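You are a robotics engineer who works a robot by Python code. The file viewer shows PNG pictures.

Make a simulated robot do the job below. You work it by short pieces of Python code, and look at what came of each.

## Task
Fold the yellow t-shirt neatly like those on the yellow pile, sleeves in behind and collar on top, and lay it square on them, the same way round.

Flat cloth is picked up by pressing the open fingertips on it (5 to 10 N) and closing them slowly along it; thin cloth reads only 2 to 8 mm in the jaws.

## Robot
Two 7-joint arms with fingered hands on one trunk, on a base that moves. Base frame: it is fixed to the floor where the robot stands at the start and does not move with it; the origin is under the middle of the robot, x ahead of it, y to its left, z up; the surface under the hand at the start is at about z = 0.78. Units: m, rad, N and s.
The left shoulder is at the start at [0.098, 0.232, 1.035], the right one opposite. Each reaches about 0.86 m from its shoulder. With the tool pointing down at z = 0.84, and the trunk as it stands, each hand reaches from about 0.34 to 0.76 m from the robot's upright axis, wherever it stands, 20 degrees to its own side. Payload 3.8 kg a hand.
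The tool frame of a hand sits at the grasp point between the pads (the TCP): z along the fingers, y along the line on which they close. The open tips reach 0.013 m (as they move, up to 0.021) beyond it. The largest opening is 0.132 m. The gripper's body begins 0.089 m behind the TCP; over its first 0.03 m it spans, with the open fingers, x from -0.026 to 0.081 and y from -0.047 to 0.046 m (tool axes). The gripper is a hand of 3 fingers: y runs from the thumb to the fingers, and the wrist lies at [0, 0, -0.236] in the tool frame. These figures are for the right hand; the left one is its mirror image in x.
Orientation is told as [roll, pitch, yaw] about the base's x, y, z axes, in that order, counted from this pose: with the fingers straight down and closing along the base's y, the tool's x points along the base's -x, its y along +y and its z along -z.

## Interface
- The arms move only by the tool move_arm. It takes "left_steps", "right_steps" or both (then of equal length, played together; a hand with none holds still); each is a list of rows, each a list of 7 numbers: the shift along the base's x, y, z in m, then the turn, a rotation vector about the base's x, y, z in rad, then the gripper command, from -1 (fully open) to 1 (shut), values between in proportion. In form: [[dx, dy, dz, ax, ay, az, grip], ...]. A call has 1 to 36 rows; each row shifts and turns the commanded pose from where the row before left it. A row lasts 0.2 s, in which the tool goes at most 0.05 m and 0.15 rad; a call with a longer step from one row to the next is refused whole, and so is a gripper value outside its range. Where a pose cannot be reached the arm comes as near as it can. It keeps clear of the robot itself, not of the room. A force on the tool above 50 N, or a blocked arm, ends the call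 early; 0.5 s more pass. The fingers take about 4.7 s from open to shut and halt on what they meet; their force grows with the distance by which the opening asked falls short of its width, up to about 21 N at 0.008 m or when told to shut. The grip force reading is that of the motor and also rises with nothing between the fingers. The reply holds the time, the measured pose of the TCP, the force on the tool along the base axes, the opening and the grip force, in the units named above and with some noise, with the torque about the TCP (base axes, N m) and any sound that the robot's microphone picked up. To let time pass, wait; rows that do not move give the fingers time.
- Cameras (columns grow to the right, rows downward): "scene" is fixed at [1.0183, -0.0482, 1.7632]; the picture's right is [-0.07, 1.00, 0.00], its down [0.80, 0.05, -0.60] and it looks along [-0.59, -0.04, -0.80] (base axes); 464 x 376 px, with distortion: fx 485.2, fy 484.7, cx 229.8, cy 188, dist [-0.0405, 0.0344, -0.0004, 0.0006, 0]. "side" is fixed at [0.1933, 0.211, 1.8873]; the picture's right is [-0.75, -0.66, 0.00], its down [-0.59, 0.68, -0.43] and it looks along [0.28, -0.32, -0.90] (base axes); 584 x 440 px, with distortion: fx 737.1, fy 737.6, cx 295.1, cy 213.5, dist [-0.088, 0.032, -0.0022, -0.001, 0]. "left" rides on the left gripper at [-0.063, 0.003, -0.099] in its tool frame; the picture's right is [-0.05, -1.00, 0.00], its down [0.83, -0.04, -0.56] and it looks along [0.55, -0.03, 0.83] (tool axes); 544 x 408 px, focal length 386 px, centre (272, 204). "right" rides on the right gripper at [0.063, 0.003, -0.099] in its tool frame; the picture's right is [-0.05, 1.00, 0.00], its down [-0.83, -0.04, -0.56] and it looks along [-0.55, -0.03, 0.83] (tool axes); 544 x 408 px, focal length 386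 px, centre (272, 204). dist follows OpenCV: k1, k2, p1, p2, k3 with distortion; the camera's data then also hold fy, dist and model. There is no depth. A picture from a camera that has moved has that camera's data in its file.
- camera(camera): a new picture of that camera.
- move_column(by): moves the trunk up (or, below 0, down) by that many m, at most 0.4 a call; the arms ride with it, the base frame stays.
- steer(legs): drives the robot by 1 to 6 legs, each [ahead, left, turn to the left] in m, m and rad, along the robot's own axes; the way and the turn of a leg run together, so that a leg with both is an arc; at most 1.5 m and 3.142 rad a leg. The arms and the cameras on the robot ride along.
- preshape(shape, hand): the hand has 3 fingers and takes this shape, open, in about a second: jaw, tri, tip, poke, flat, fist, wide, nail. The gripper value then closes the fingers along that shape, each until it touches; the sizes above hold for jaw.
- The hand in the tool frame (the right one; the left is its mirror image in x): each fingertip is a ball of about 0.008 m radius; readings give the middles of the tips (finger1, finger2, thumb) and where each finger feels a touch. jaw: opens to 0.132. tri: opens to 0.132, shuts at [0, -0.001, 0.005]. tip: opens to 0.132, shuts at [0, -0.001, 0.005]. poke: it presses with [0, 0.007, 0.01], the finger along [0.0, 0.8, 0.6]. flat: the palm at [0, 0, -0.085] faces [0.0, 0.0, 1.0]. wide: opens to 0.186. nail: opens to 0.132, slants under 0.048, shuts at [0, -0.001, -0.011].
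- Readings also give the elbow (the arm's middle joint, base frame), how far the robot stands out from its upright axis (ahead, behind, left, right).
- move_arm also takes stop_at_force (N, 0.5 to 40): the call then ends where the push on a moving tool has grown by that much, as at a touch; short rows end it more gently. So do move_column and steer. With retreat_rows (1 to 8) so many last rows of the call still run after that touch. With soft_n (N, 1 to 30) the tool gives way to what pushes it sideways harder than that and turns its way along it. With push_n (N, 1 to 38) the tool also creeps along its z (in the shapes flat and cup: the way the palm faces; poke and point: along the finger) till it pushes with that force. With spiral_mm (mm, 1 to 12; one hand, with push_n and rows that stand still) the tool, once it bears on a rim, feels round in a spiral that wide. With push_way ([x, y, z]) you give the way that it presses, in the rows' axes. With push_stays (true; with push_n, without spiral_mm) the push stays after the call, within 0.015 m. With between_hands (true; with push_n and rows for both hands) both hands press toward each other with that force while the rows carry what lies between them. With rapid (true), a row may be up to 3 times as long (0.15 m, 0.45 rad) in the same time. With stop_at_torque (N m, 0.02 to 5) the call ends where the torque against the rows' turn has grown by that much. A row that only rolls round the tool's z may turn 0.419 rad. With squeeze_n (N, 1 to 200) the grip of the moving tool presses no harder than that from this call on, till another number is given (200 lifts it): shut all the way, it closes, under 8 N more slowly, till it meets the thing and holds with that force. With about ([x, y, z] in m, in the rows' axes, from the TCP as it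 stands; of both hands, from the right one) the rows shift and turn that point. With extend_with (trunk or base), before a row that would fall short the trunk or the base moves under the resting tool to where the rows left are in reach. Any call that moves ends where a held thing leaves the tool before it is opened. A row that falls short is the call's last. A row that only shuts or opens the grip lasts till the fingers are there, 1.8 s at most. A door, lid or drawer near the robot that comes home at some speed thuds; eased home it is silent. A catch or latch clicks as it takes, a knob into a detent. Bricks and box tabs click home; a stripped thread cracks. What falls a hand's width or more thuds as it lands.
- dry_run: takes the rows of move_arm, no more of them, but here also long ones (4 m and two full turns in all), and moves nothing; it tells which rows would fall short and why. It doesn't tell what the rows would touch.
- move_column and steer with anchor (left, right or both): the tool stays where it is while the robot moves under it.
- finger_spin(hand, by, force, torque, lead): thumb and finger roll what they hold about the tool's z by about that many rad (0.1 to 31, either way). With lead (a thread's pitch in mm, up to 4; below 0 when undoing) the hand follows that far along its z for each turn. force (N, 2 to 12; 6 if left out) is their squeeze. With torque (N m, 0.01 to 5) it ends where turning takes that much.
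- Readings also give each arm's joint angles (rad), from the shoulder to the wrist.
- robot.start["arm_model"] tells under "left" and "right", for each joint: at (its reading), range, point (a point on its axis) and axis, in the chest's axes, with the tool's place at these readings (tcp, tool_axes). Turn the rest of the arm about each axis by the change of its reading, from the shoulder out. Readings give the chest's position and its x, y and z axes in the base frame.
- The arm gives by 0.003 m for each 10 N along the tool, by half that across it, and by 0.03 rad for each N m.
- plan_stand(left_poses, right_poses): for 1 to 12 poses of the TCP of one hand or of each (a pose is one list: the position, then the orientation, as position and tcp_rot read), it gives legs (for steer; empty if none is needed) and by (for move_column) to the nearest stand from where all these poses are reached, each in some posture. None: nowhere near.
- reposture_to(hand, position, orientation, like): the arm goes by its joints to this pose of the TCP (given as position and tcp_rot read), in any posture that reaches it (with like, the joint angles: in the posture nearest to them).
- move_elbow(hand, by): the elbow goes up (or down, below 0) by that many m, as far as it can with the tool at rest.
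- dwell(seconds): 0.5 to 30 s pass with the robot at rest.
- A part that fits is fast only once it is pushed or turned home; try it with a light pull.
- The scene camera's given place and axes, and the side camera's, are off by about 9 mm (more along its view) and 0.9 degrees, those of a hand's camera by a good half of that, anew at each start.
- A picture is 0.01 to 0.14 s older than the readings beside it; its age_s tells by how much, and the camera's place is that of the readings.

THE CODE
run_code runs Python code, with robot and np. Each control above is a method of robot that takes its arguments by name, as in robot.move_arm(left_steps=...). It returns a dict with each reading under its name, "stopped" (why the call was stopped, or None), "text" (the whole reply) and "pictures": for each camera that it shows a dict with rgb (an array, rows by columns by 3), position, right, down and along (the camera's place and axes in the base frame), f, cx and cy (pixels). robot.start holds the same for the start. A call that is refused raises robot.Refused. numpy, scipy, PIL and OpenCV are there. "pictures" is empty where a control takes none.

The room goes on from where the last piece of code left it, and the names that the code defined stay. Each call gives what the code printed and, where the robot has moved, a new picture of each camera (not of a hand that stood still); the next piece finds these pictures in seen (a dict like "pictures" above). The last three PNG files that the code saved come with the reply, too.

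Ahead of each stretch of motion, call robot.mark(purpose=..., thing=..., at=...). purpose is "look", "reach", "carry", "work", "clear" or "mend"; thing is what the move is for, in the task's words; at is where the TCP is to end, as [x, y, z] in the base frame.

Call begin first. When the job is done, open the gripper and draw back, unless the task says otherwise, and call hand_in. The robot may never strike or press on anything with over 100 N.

Request:
begin()

```text
The code runs in /workdir/runs/start0.
time_s: 0.0
left_position: [0.5042, 0.0468, 0.9808]
left_tcp_rot: [-0.002, -0.002, 0.0]
left_contact_force: [0.0, 0.0, 0.0]
left_torque: [0.0, 0.0, 0.0]
left_width: 0.1318
left_finger_force: 0.1
left_shape: jaw
left_fingertips: [[-0.0119, 0.0737, 0.0048], [0.0114, 0.0742, 0.0055], [-0.0004, -0.0743, 0.0035]]
left_joint angles: [2.443, 0.89, -1.368, 1.562, -1.173, 1.712, -0.332]
left_elbow: [0.3831, 0.3152, 1.1629]
right_position: [0.3696, -0.2357, 0.978]
right_tcp_rot: [-0.002, 0.005, 0.002]
right_contact_force: [0.0, 0.0, 0.0]
right_torque: [0.0, 0.0, 0.0]
right_width: 0.1318
right_finger_force: 0.0
right_shape: jaw
right_fingertips: [[0.0124, 0.0738, 0.0051], [-0.0115, 0.0736, 0.0048], [-0.0007, -0.0753, 0.0032]]
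right_joint angles: [2.513, 1.623, -1.396, 2.231, 2.142, -1.716, -0.382]
right_elbow: [0.2389, -0.4971, 1.1569]
trunk travel left (down, up): [-0.323, 0.159]
robot x, y, heading: [0.0017, 0.0006, 0.001]
stands out: [0.59, 0.28, 0.38, 0.56]
chest position: [0.0514, 0.0002, 1.0228]
chest axes: [[0.8563, 0.0, -0.5165], [0.0, 1.0, 0.0], [0.5165, 0.0, 0.8563]]
at 0 s; pictures: scene, right, left, side
```

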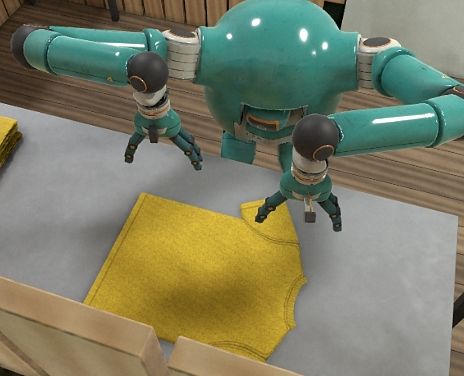

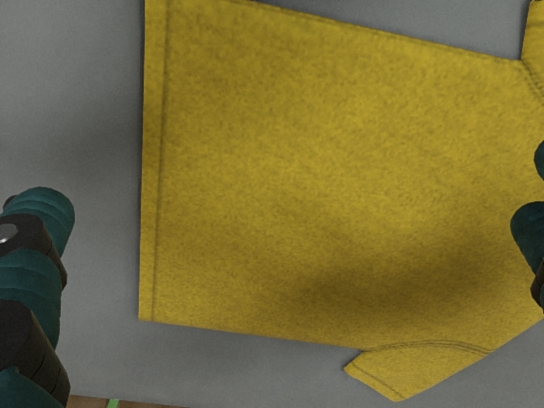

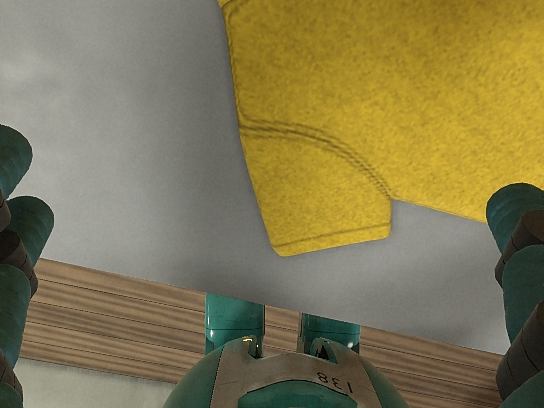

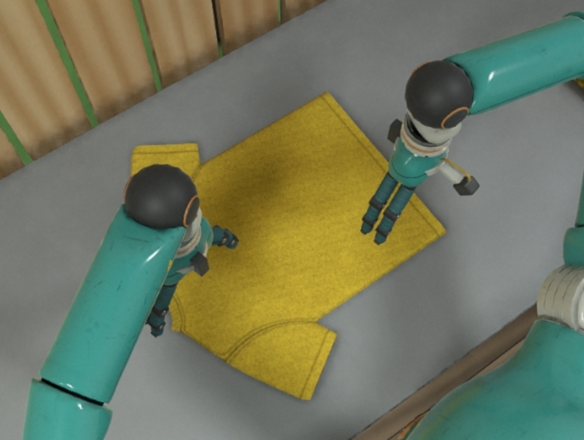

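```python
import cv2, json
from PIL import Image
print(robot.start.keys())
P=robot.start['pictures']
for k,v in P.items():
    print(k,{a:(b if a!='rgb' else b.shape) for a,b in v.items()})
def up(img,name,s=3,box=None):
    if box: img=img[box[1]:box[3],box[0]:box[2]]
    Image.fromarray(cv2.resize(np.ascontiguousarray(img),None,fx=s,fy=s,interpolation=cv2.INTER_CUBIC)).save(name)
up(P['scene']['rgb'],'a.png',3)
up(P['side']['rgb'],'b.png',2.5)
print(robot.start['arm_model'])
```

```text
dict_keys(['stopped', 'text', 'time_s', 'left_position', 'left_tcp_rot', 'left_contact_force', 'left_torque', 'left_width', 'left_finger_force', 'left_shape', 'left_fingertips', 'left_joint angles', 'left_elbow', 'right_position', 'right_tcp_rot', 'right_contact_force', 'right_torque', 'right_width', 'right_finger_force', 'right_shape', 'right_fingertips', 'right_joint angles', 'right_elbow', 'trunk travel left (down, up)', 'robot x, y, heading', 'stands out', 'chest position', 'chest axes', 'pictures', 'arm_model'])
scene {'position': array([ 1.0183, -0.0482,  1.7632]), 'right': array([-0.0666,  0.9978,  0.    ]), 'down': array([ 0.8014,  0.0535, -0.5957]), 'along': array([-0.5944, -0.0397, -0.8032]), 'f': 485.2, 'cx': 229.8, 'cy': 188.0, 'fy': 484.7, 'dist': array([-0.0405,  0.0344, -0.0004,  0.0006,  0.    ]), 'model': 'radial', 'age_s': 0.122, 'rgb': (376, 464, 3)}
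right {'position': array([ 0.3081, -0.231 ,  1.0769]), 'right': array([ 0.0501,  0.9987, -0.0028]), 'down': array([ 0.8326, -0.0402,  0.5524]), 'along': array([ 0.5515, -0.03  , -0.8336]), 'f': 385.8, 'cx': 272.0, 'cy': 204.0, 'age_s': 0.114, 'rgb': (408, 544, 3)}
left {'position': array([0.5671, 0.051 , 1.0801]), 'right': array([ 0.0527, -0.9987,  0.0023]), 'down': array([-0.8319, -0.0426,  0.5532]), 'along': array([-0.5524, -0.0311, -0.8331]), 'f': 385.8, 'cx': 272.0, 'cy': 204.0, 'age_s': 0.139, 'rgb': (408, 544, 3)}
side {'position': array([0.1933, 0.211 , 1.8873]), 'right': array([-0.753, -0.658,  0.   ]), 'down': array([-0.5948,  0.6807, -0.4277]), 'along': array([ 0.2814, -0.3221, -0.9039]), 'f': 737.1, 'cx': 295.1, 'cy': 213.5, 'fy': 737.6, 'dist': array([-0.088 ,  0.032 , -0.0022, -0.001 ,  0.    ]), 'model': 'radial', 'age_s': 0.139, 'rgb': (440, 584, 3)}
{'left': {'at': [2.44294, 0.89082, -1.36904, 1.56294, -1.17286, 1.71147, -0.33074], 'range': [[-1.15192, 2.96706], [-0.40143, 2.56563], [-2.56563, 2.56563], [0.03491, 2.51327], [-2.86234, 2.86234], [-2.00713, 2.00713], [-3.00197, 3.00197]], 'point': [[0.02, 0.1739, 0.0], [0.0331, 0.2323, 0.0344], [0.0848, 0.2656, 0.1091], [0.2112, 0.3154, 0.2917], [0.2461, 0.2367, 0.3419], [0.287, 0.0472, 0.4001], [0.3154, 0.0471, 0.3531]], 'axis': [[0.0, -0.9553, -0.2955], [-0.7657, -0.1901, 0.6144], [-0.5342, -0.3442, -0.7722], [0.822, 0.002, -0.5695], [-0.2018, 0.9362, -0.2879], [0.8095, 0.3249, 0.489], [-0.5176, 0.0018, 0.8556]], 'slides': [False, False, False, False, False, False, False], 'tcp': [0.4093, 0.0468, 0.1979], 'tool_axes': [[-0.8556, 0.0, -0.5176], [0.0009, 1.0, -0.0016], [0.5176, -0.0018, -0.8556]]}, 'right': {'at': [2.51397, 1.62246, -1.39644, 2.23105, 2.141, -1.71583, -0.38275], 'range': [[-1.15192, 2.96706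], [-0.40143, 2.56563], [-2.56563, 2.56563], [0.03491, 2.51327], [-2.86234, 2.86234], [-2.00713, 2.00713], [-3.00197, 3.00197]], 'point': [[0.02, -0.1739, 0.0], [0.032, -0.232, 0.0353], [0.0459, -0.3159, 0.0814], [0.0909, -0.4971, 0.2115], [0.1251, -0.421, 0.2661], [0.1743, -0.2351, 0.3291], [0.2025, -0.2352, 0.2819]], 'axis': [[0.0, -0.9553, 0.2955], [0.8094, -0.1735, -0.561], [0.1444, -0.8672, 0.4766], [-0.8959, 0.0899, 0.435], [0.2433, 0.9187, 0.3111], [0.7965, -0.3723, 0.4764], [0.5126, -0.0022, -0.8587]], 'slides': [False, False, False, False, False, False, False], 'tcp': [0.2955, -0.2356, 0.1261], 'tool_axes': [[-0.8587, -0.0013, -0.5126], [0.0, 1.0, -0.0026], [0.5126, -0.0022, -0.8587]]}}
at 0 s; pictures: a.png, b.png
```

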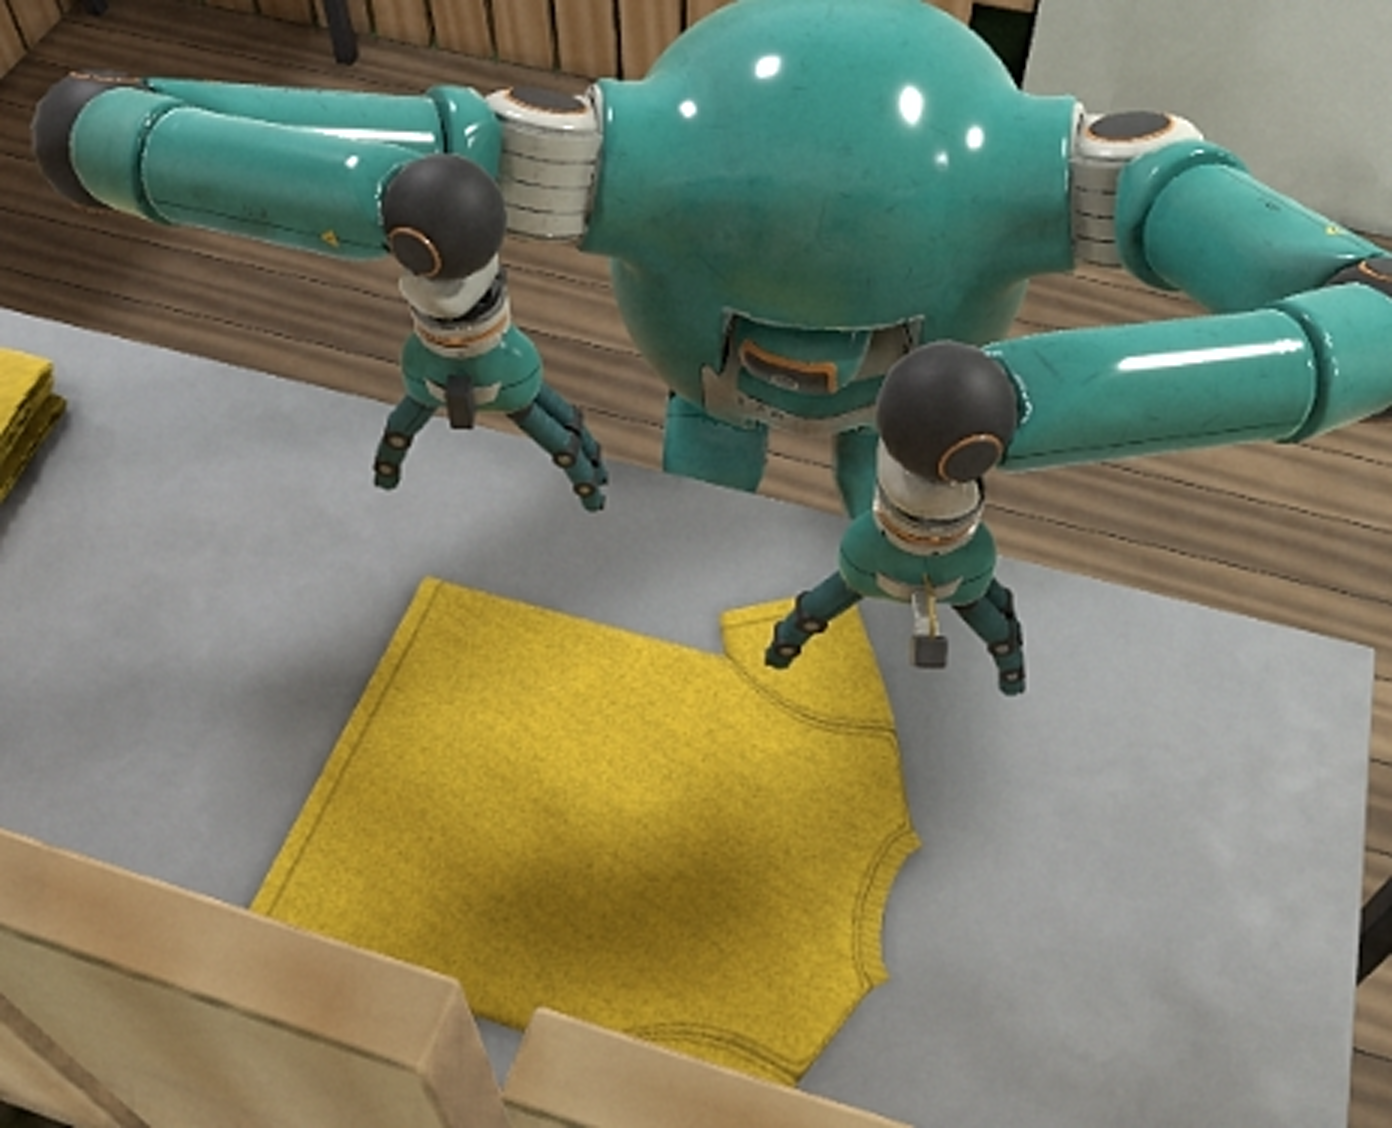

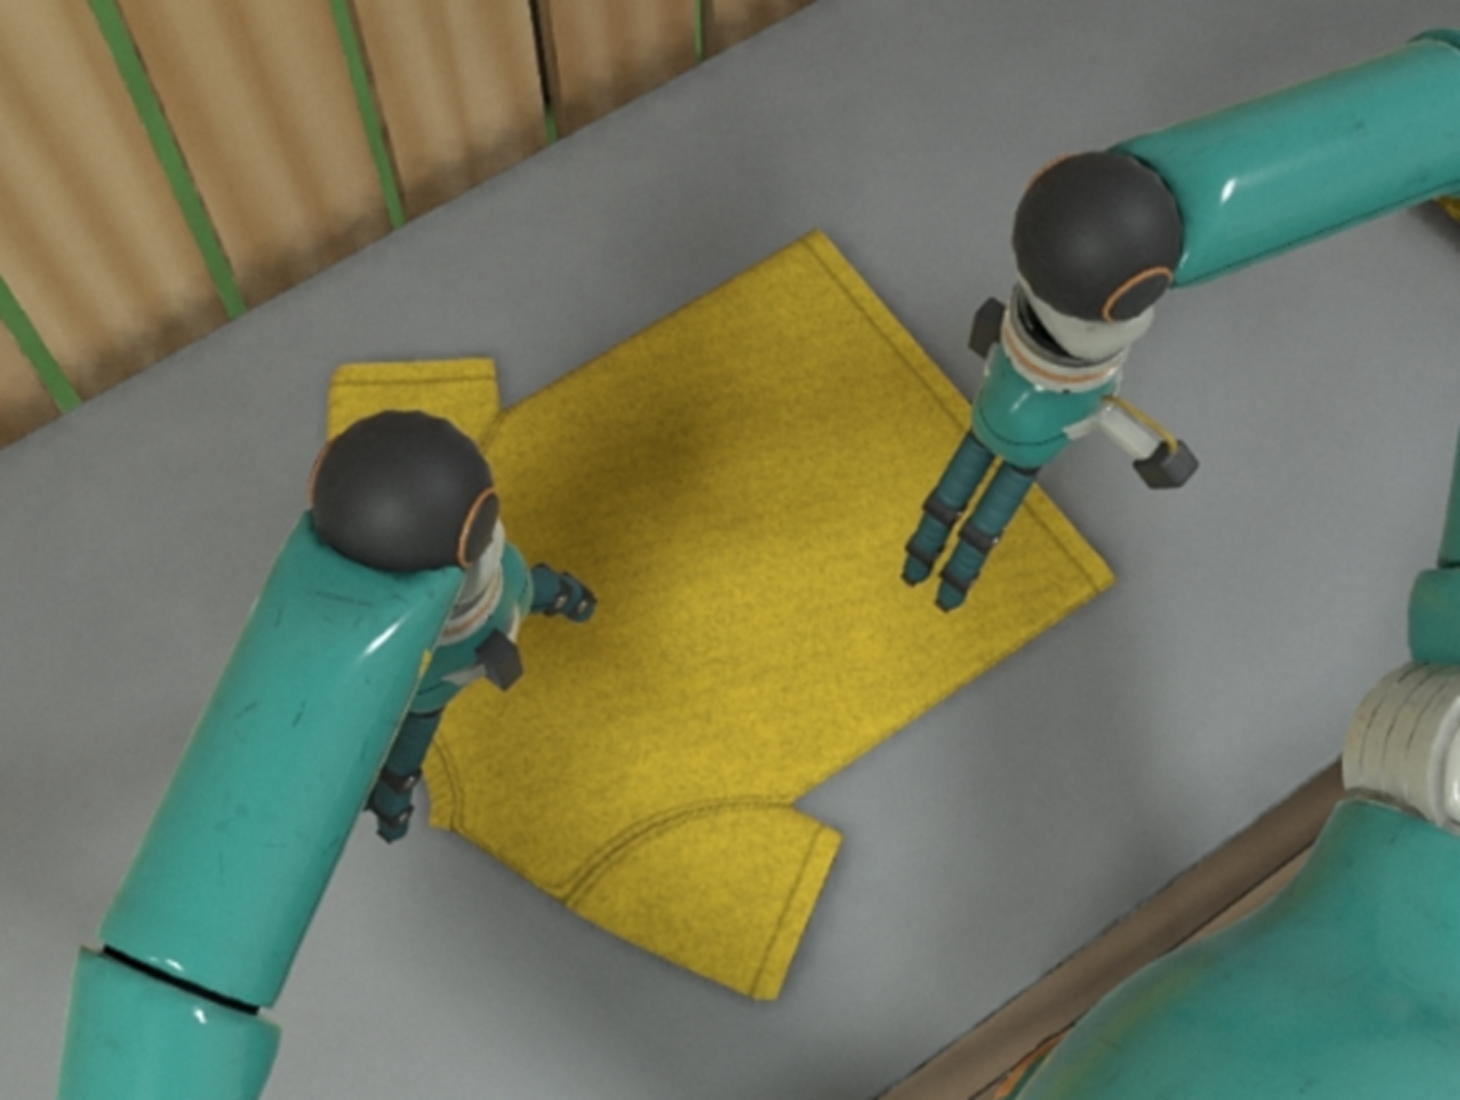

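```python
def proj(c,X):
    X=np.asarray(X,float); d=X-c['position']
    z=d@c['along']; x=(d@c['right'])/z; y=(d@c['down'])/z
    if 'dist' in c:
        k1,k2,p1,p2,k3=c['dist']; r2=x*x+y*y
        rad=1+k1*r2+k2*r2*r2+k3*r2**3
        x,y=x*rad+2*p1*x*y+p2*(r2+2*x*x), y*rad+p1*(r2+2*y*y)+2*p2*x*y
    u=c['cx']+c['f']*x; v=c['cy']+c.get('fy',c['f'])*y
    u=np.where(z>0.01,u,-1e4)
    return np.stack([u,v],-1)
def ray(c,u,v):
    x=(u-c['cx'])/c['f']; y=(v-c['cy'])/c.get('fy',c['f'])
    if 'dist' in c:
        K=np.array([[c['f'],0,c['cx']],[0,c['fy'],c['cy']],[0,0,1]])
        x,y=cv2.undistortPoints(np.array([[[u,v]]],float),K,np.array(c['dist']))[0,0]
    d=c['right']*x+c['down']*y+c['along']
    return d/np.linalg.norm(d)
def bp(c,u,v,z=0.78):
    d=ray(c,u,v); t=(z-c['position'][2])/d[2]
    return c['position']+t*d
def ortho(c,z=0.78,xr=(0.15,0.95),yr=(-0.85,0.45),res=0.001,grid=0.1):
    # picture: up = +x, left = +y
    xs=np.arange(xr[1],xr[0],-res); ys=np.arange(yr[1],yr[0],-res)
    Y,X=np.meshgrid(ys,xs)
    uv=proj(c,np.stack([X,Y,np.full_like(X,z)],-1)).astype(np.float32)
    im=cv2.remap(np.ascontiguousarray(c['rgb']),uv[...,0],uv[...,1],cv2.INTER_CUBIC)
    if grid:
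        ov=im.copy()
        for x in np.arange(np.ceil(xr[0]/grid)*grid,xr[1],grid):
            r=int(round((xr[1]-x)/res)); cv2.line(ov,(0,r),(im.shape[1],r),(0,0,255),1); cv2.putText(im,'%.2f'%x,(2,r-2),0,0.45,(255,0,0),1);cv2.putText(ov,'%.2f'%x,(2,r-2),0,0.45,(255,0,0),1)
        for y in np.arange(np.ceil(yr[0]/grid)*grid,yr[1],grid):
            q=int(round((yr[1]-y)/res)); cv2.line(ov,(q,0),(q,im.shape[0]),(0,0,255),1); cv2.putText(im,'%.2f'%y,(q+2,12),0,0.45,(255,0,0),1);cv2.putText(ov,'%.2f'%y,(q+2,12),0,0.45,(255,0,0),1)
        im=cv2.addWeighted(im,0.7,ov,0.3,0)
    return im
def sv(im,n): Image.fromarray(im).save(n)
sv(ortho(P['scene']),'a.png'); sv(ortho(P['side']),'b.png')
a=ortho(P['left']);b=ortho(P['right'])
sv(np.vstack([a,b]),'c.png')
```

```text
at 0 s; pictures: a.png, b.png, c.png
```

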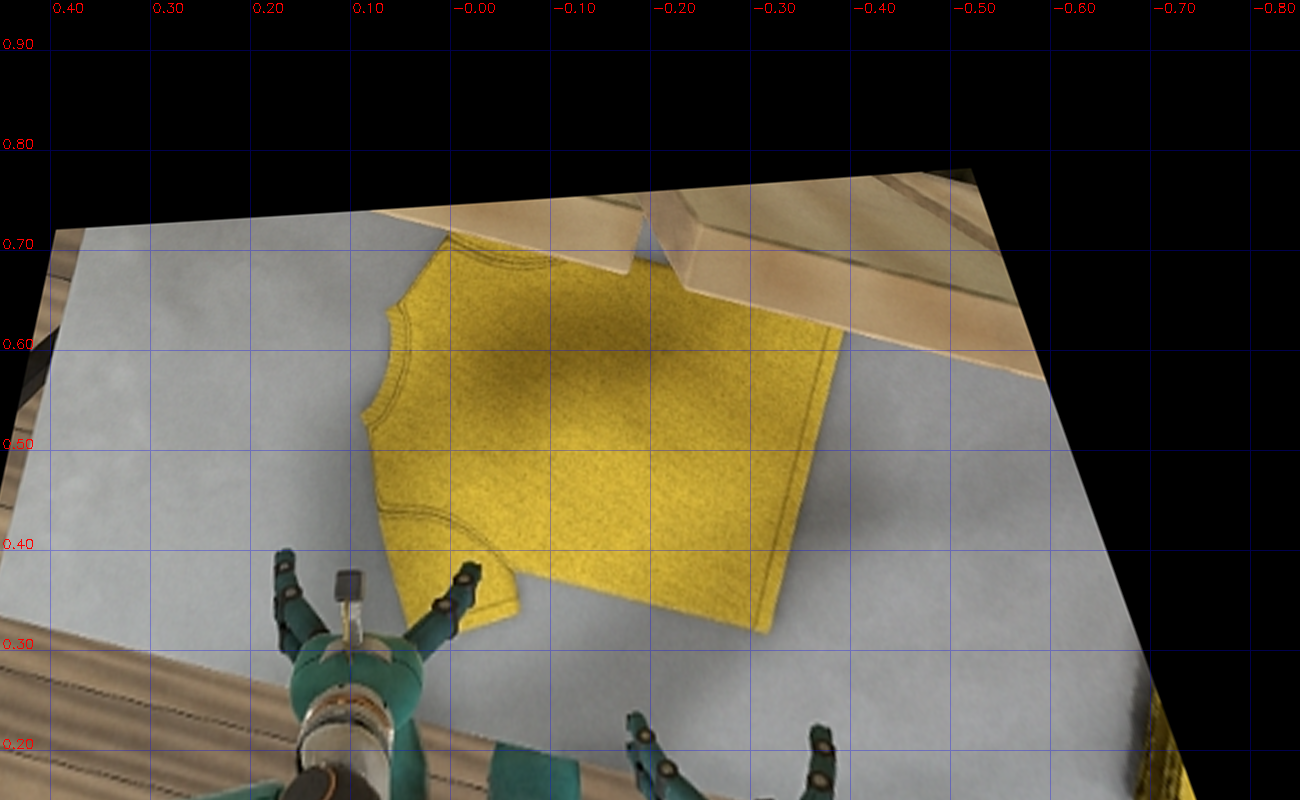

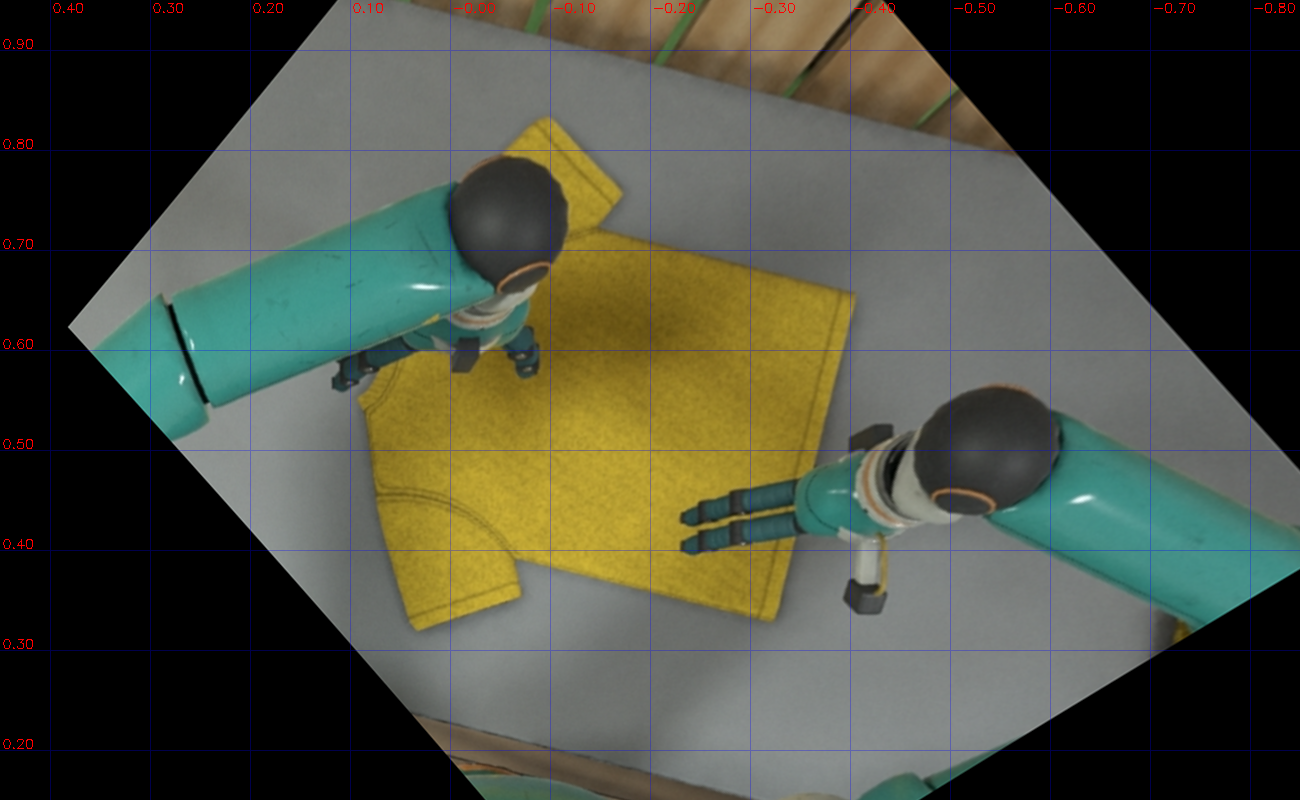

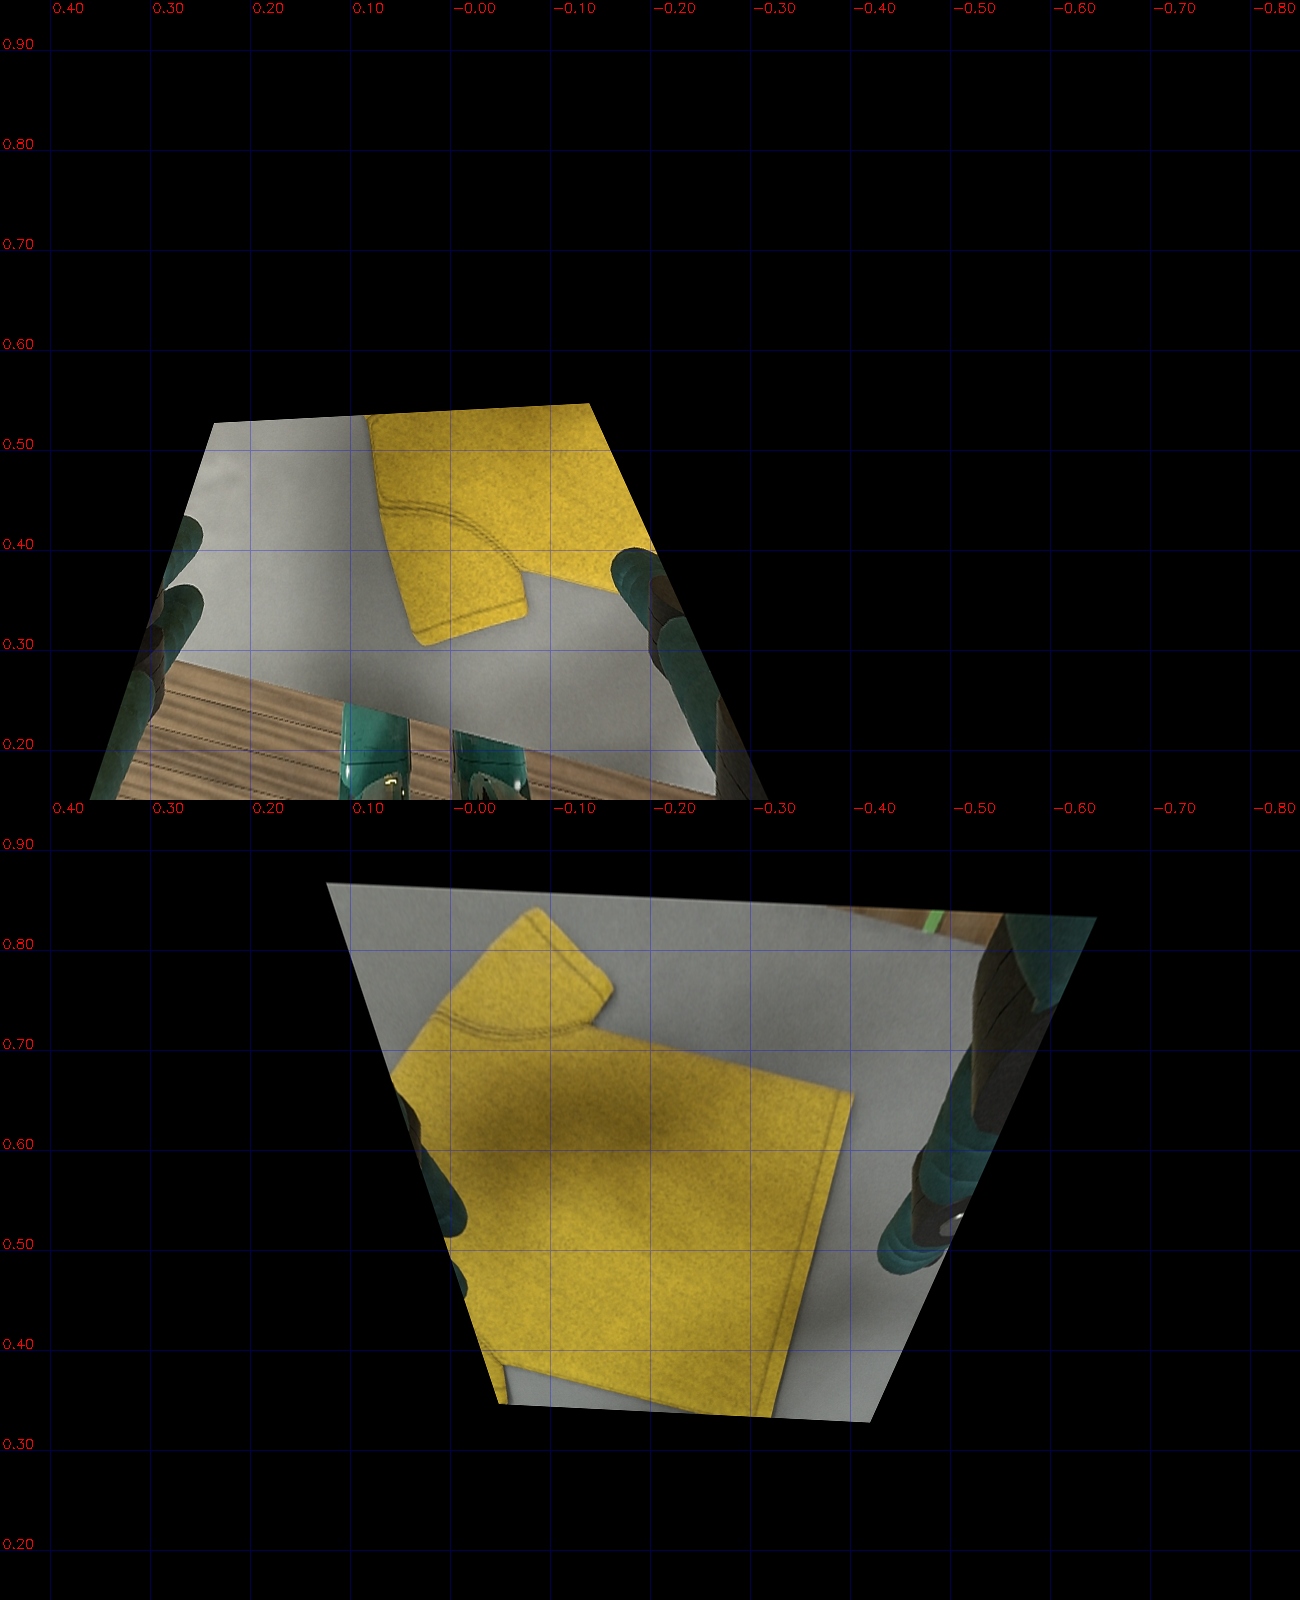

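```python
from scipy.spatial.transform import Rotation as Rot, Slerp
R0=np.diag([-1.,1,-1])
def R_of(rpy): return Rot.from_euler('xyz',rpy).as_matrix()@R0
def rpy_of(R): return Rot.from_matrix(R@R0.T).as_euler('xyz')
S=dict(robot.start)
def upd(r):
    for k,v in r.items():
        if k!='pictures': S[k]=v
    return r
def pose(h): return np.array(S[h+'_position']),R_of(S[h+'_tcp_rot'])
c=P['side']
pts={'hem_far':(818,230),'hem_near':(1115,578),'pit_near':(793,805),'slv_near_lo':(843,836),'slv_near_hi':(772,1000),'sh_near':(565,903),'neck_near':(432,825),'pit_far':(500,414),'slv_far_lo':(494,359),'slv_far_hi':(337,366)}
for k,(u,v) in pts.items(): print(k,bp(c,(u+.5)/2.5-.5,(v+.5)/2.5-.5).round(3))
c=P['right']
for k,(u,v) in {'hem_near?':(138,320),'pit_near':(362,350),'slv_near_lo':(343,369),'slv_near_hi':(398,402),'pit_far':(521,61)}.items(): print('R',k,bp(c,u,v).round(3))
c=P['left']
for k,(u,v) in {'pit':(392,199),'lo':(390,237),'hi':(279,257)}.items(): print('L',k,bp(c,u,v).round(3))
def dry(h,p,R):
    p0,Ra=pose(h)
    rv=Rot.from_matrix(R@Ra.T).as_rotvec()
    r=robot.dry_run(**{h+'_steps':[list(np.array(p)-p0)+list(rv)+[-1]]})
    return r['text']
print(dry('right',[0.27,-0.55,1.06],R_of([0,0,-1.5])))
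print(dry('right',[0.63,-0.37,0.79],R_of([0,0,-0.24])))
print(dry('left',[0.79,-0.09,0.79],R_of([0,0,-0.24])))
print(dry('left',[0.74,-0.02,0.79],R_of([0,0,-0.24])))
print(dry('left',[0.35,0.0,0.79],R_of([0,0,-0.24])))
```

```text
hem_far [ 0.655 -0.405  0.78 ]
hem_near [ 0.33  -0.323  0.78 ]
pit_near [ 0.39  -0.066  0.78 ]
slv_near_lo [ 0.353 -0.071  0.78 ]
slv_near_hi [0.32  0.035 0.78 ]
sh_near [0.454 0.073 0.78 ]
neck_near [0.55  0.092 0.78 ]
pit_far [ 0.722 -0.145  0.78 ]
slv_far_lo [ 0.755 -0.173  0.78 ]
slv_far_hi [ 0.834 -0.097  0.78 ]
R hem_near? [ 0.658 -0.404  0.78 ]
R pit_near [ 0.725 -0.142  0.78 ]
R slv_near_lo [ 0.763 -0.163  0.78 ]
R slv_near_hi [ 0.844 -0.083  0.78 ]
R pit_far [ 0.387 -0.051  0.78 ]
L pit [ 0.379 -0.071  0.78 ]
L lo [ 0.335 -0.079  0.78 ]
L hi [0.303 0.029 0.78 ]
every row is in reach
right fingertips at the last pose, as now bent (base frame): [[0.343, -0.533, 1.055], [0.345, -0.557, 1.055], [0.195, -0.555, 1.056]]
every row is in reach
right fingertips at the last pose, as now bent (base frame): [[0.636, -0.295, 0.785], [0.659, -0.301, 0.785], [0.612, -0.443, 0.786]]
left hand would fall short: row 1 (row 1: the arm is stretched; short by 0.17 m and 0.105 rad; no clear posture reaches the last pose from here; it does with the base 0.141 m ahead and -0.141 to the left; with extend_with the robot looks for a place from which the rows are in reach)
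left fingertips at the last pose, as now bent (base frame): [[0.819, -0.021, 0.785], [0.796, -0.015, 0.785], [0.772, -0.163, 0.786]]
left hand would fall short: row 1 (row 1: the arm is stretched; short by 0.087 m and 0.07 rad; no clear posture reaches the last pose from here; it does with the base 0.2 m ahead and 0.0 to the left; it does with the tool turned by [-0.122, -0.506, 0.0] rad about the base axes; with extend_with the robot looks for a place from which the rows are in reach)
left fingertips at the last pose, as now bent (base frame): [[0.769, 0.049, 0.785], [0.746, 0.055, 0.785], [0.722, -0.093, 0.786]]
every row is in reach
left fingertips at the last pose, as now bent (base frame): [[0.379, 0.069, 0.785], [0.356, 0.075, 0.785], [0.332, -0.073, 0.786]]
at 0 s; pictures: scene, side
```

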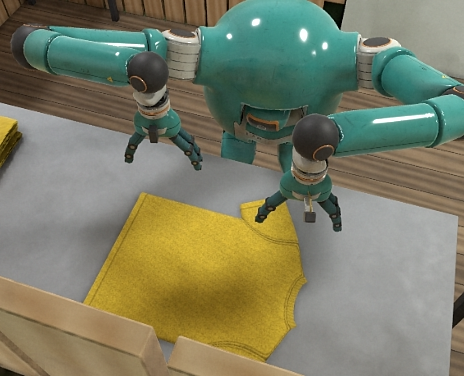

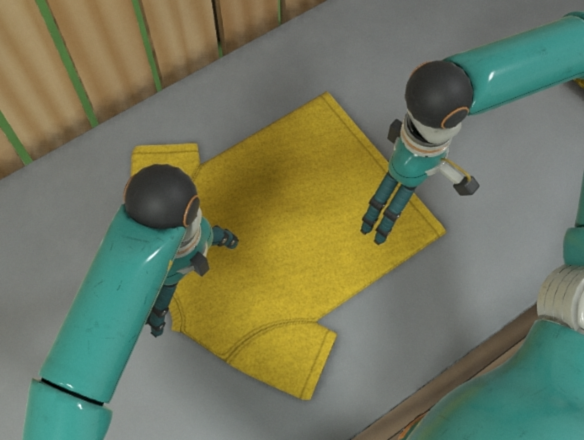

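```python
def ease(n):
    s=np.linspace(0,1,n+1); return s*s*(3-2*s)*0.6+s*0.4
def rows_from(h,poses,grips):
    p,R=pose(h) if isinstance(h,str) else h
    out=[]
    for (q,Q),g in zip(poses,grips):
        out.append([float(a) for a in list(np.array(q)-p)+list(Rot.from_matrix(Q@R.T).as_rotvec())+[g]]); p,R=np.array(q),Q
    return out
def line(pa,Ra,pb,Rb,n,e=True):
    sl=Slerp([0,1],Rot.from_matrix([Ra,Rb])); ss=(ease(n) if e else np.linspace(0,1,n+1))[1:]
    return [(np.array(pa)+(np.array(pb)-np.array(pa))*s,sl(min(s,1)).as_matrix()) for s in ss]
def show(r):
    for k in ['stopped','time_s','left_position','left_tcp_rot','left_contact_force','left_width','left_finger_force','right_position','right_tcp_rot','right_contact_force','right_width','right_finger_force','robot x, y, heading']:
        if k in r: print(k,r[k],end='; ')
    print()
p,R=pose('right')
tgt=[0.26,-0.58,1.07]
rows=rows_from('right',line(p,R,tgt,R_of([0,0,-1.55]),15),[-1]*15)
print(robot.dry_run(right_steps=rows)['text'])
robot.mark(purpose='look',thing='yellow pile',at=tgt)
r=upd(robot.move_arm(right_steps=rows)); print(r['text'])
C1=robot.camera(camera='right')['pictures']['right']
up(C1['rgb'],'a.png',2.5)
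```

```text
every row is in reach
right fingertips at the last pose, as now bent (base frame): [[0.334, -0.566, 1.065], [0.334, -0.59, 1.065], [0.185, -0.581, 1.066]]
time_s: 3.5
left_position: [0.5041, 0.0468, 0.9809]
left_tcp_rot: [-0.002, -0.002, 0.0]
left_contact_force: [-0.2, 0.3, -0.2]
left_torque: [-0.05, -0.03, 0.0]
left_width: 0.1318
left_finger_force: 0.1
left_shape: jaw
left_fingertips: [[-0.0119, 0.0737, 0.0048], [0.0114, 0.0742, 0.0055], [-0.0004, -0.0743, 0.0035]]
left_joint angles: [2.443, 0.89, -1.368, 1.562, -1.173, 1.712, -0.332]
left_elbow: [0.3831, 0.3152, 1.1629]
right_position: [0.2595, -0.5799, 1.0705]
right_tcp_rot: [0.004, 0.0, -1.548]
right_contact_force: [0.2, 0.1, -0.1]
right_torque: [-0.01, 0.04, 0.0]
right_width: 0.1318
right_finger_force: 0.1
right_shape: jaw
right_fingertips: [[0.0124, 0.0738, 0.0051], [-0.0115, 0.0736, 0.0048], [-0.0007, -0.0753, 0.0032]]
right_joint angles: [1.754, 2.436, -0.878, 1.599, 2.053, -2.014, -0.19]
right_elbow: [0.004, -0.5099, 1.1661]
right joints allow a turn about the tool's z of: [3.316, -2.793]
trunk travel left (down, up): [-0.323, 0.159]
robot x, y, heading: [0.0017, 0.0006, 0.001]
stands out: [0.59, 0.28, 0.38, 0.62]
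chest position: [0.0514, 0.0002, 1.0227]
chest axes: [[0.8563, 0.0, -0.5166], [0.0, 1.0, 0.0], [0.5166, 0.0, 0.8563]]
at 4 s; pictures: scene, right, side, a.png
```

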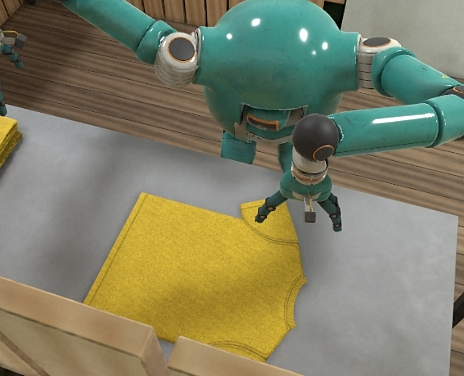

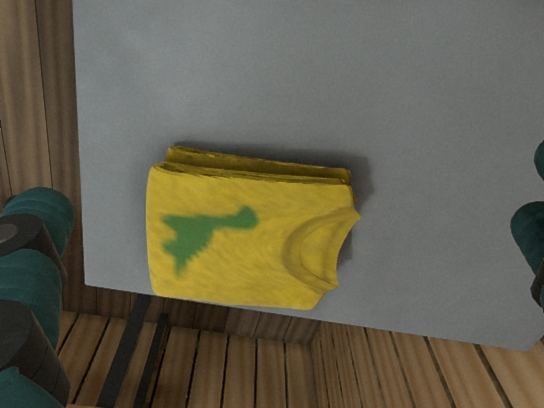

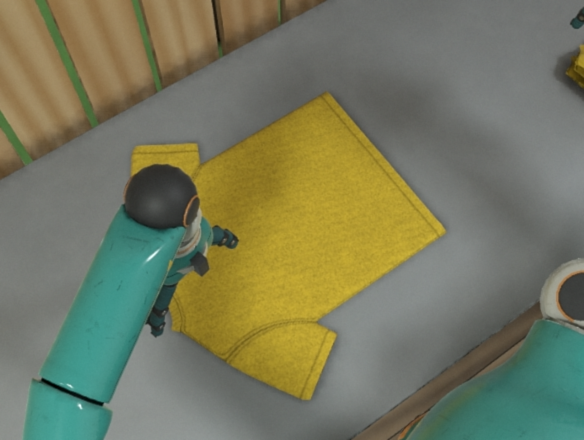

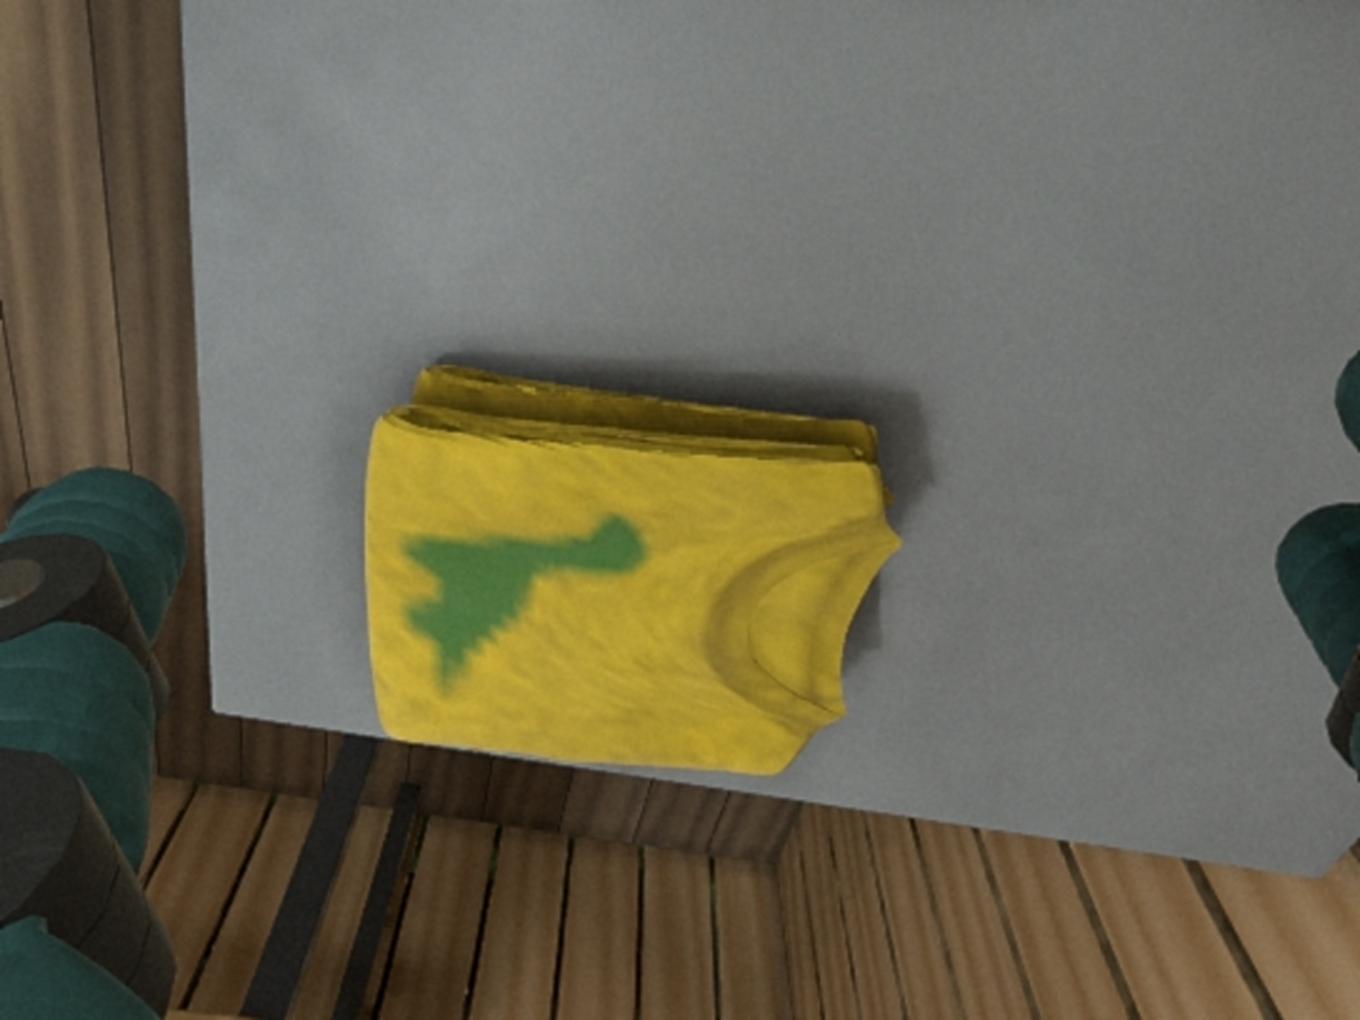

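```python
def avg(cam,n=6):
    cs=[robot.camera(camera=cam)['pictures'][cam] for i in range(n)]
    c=dict(cs[-1]); c['rgb']=np.mean([x['rgb'].astype(float) for x in cs],0).round().astype(np.uint8); return c
Sc=avg('scene'); Sd=avg('side'); C1=avg('right')
print({k:v for k,v in C1.items() if k!='rgb'})
a=cv2.resize(Sc['rgb'][90:200,0:60],None,fx=9,fy=9,interpolation=cv2.INTER_CUBIC)
b=cv2.resize(Sd['rgb'][0:110,524:584],None,fx=9,fy=9,interpolation=cv2.INTER_CUBIC)
sv(np.hstack([a,b]),'a.png')
up(C1['rgb'],'b.png',6,(135,135,375,320))
sv(ortho(C1,z=0.82,xr=(0.0,0.5),yr=(-1.05,-0.55),res=0.0005,grid=0.05),'c.png')
```

```text
{'position': array([ 0.2616, -0.5159,  1.1688]), 'right': array([ 0.9996, -0.0288,  0.0042]), 'down': array([-0.0262, -0.8307,  0.5561]), 'along': array([-0.0125, -0.556 , -0.8311]), 'f': 385.8, 'cx': 272.0, 'cy': 204.0, 'age_s': 0.137}
at 4 s; pictures: a.png, b.png, c.png
```

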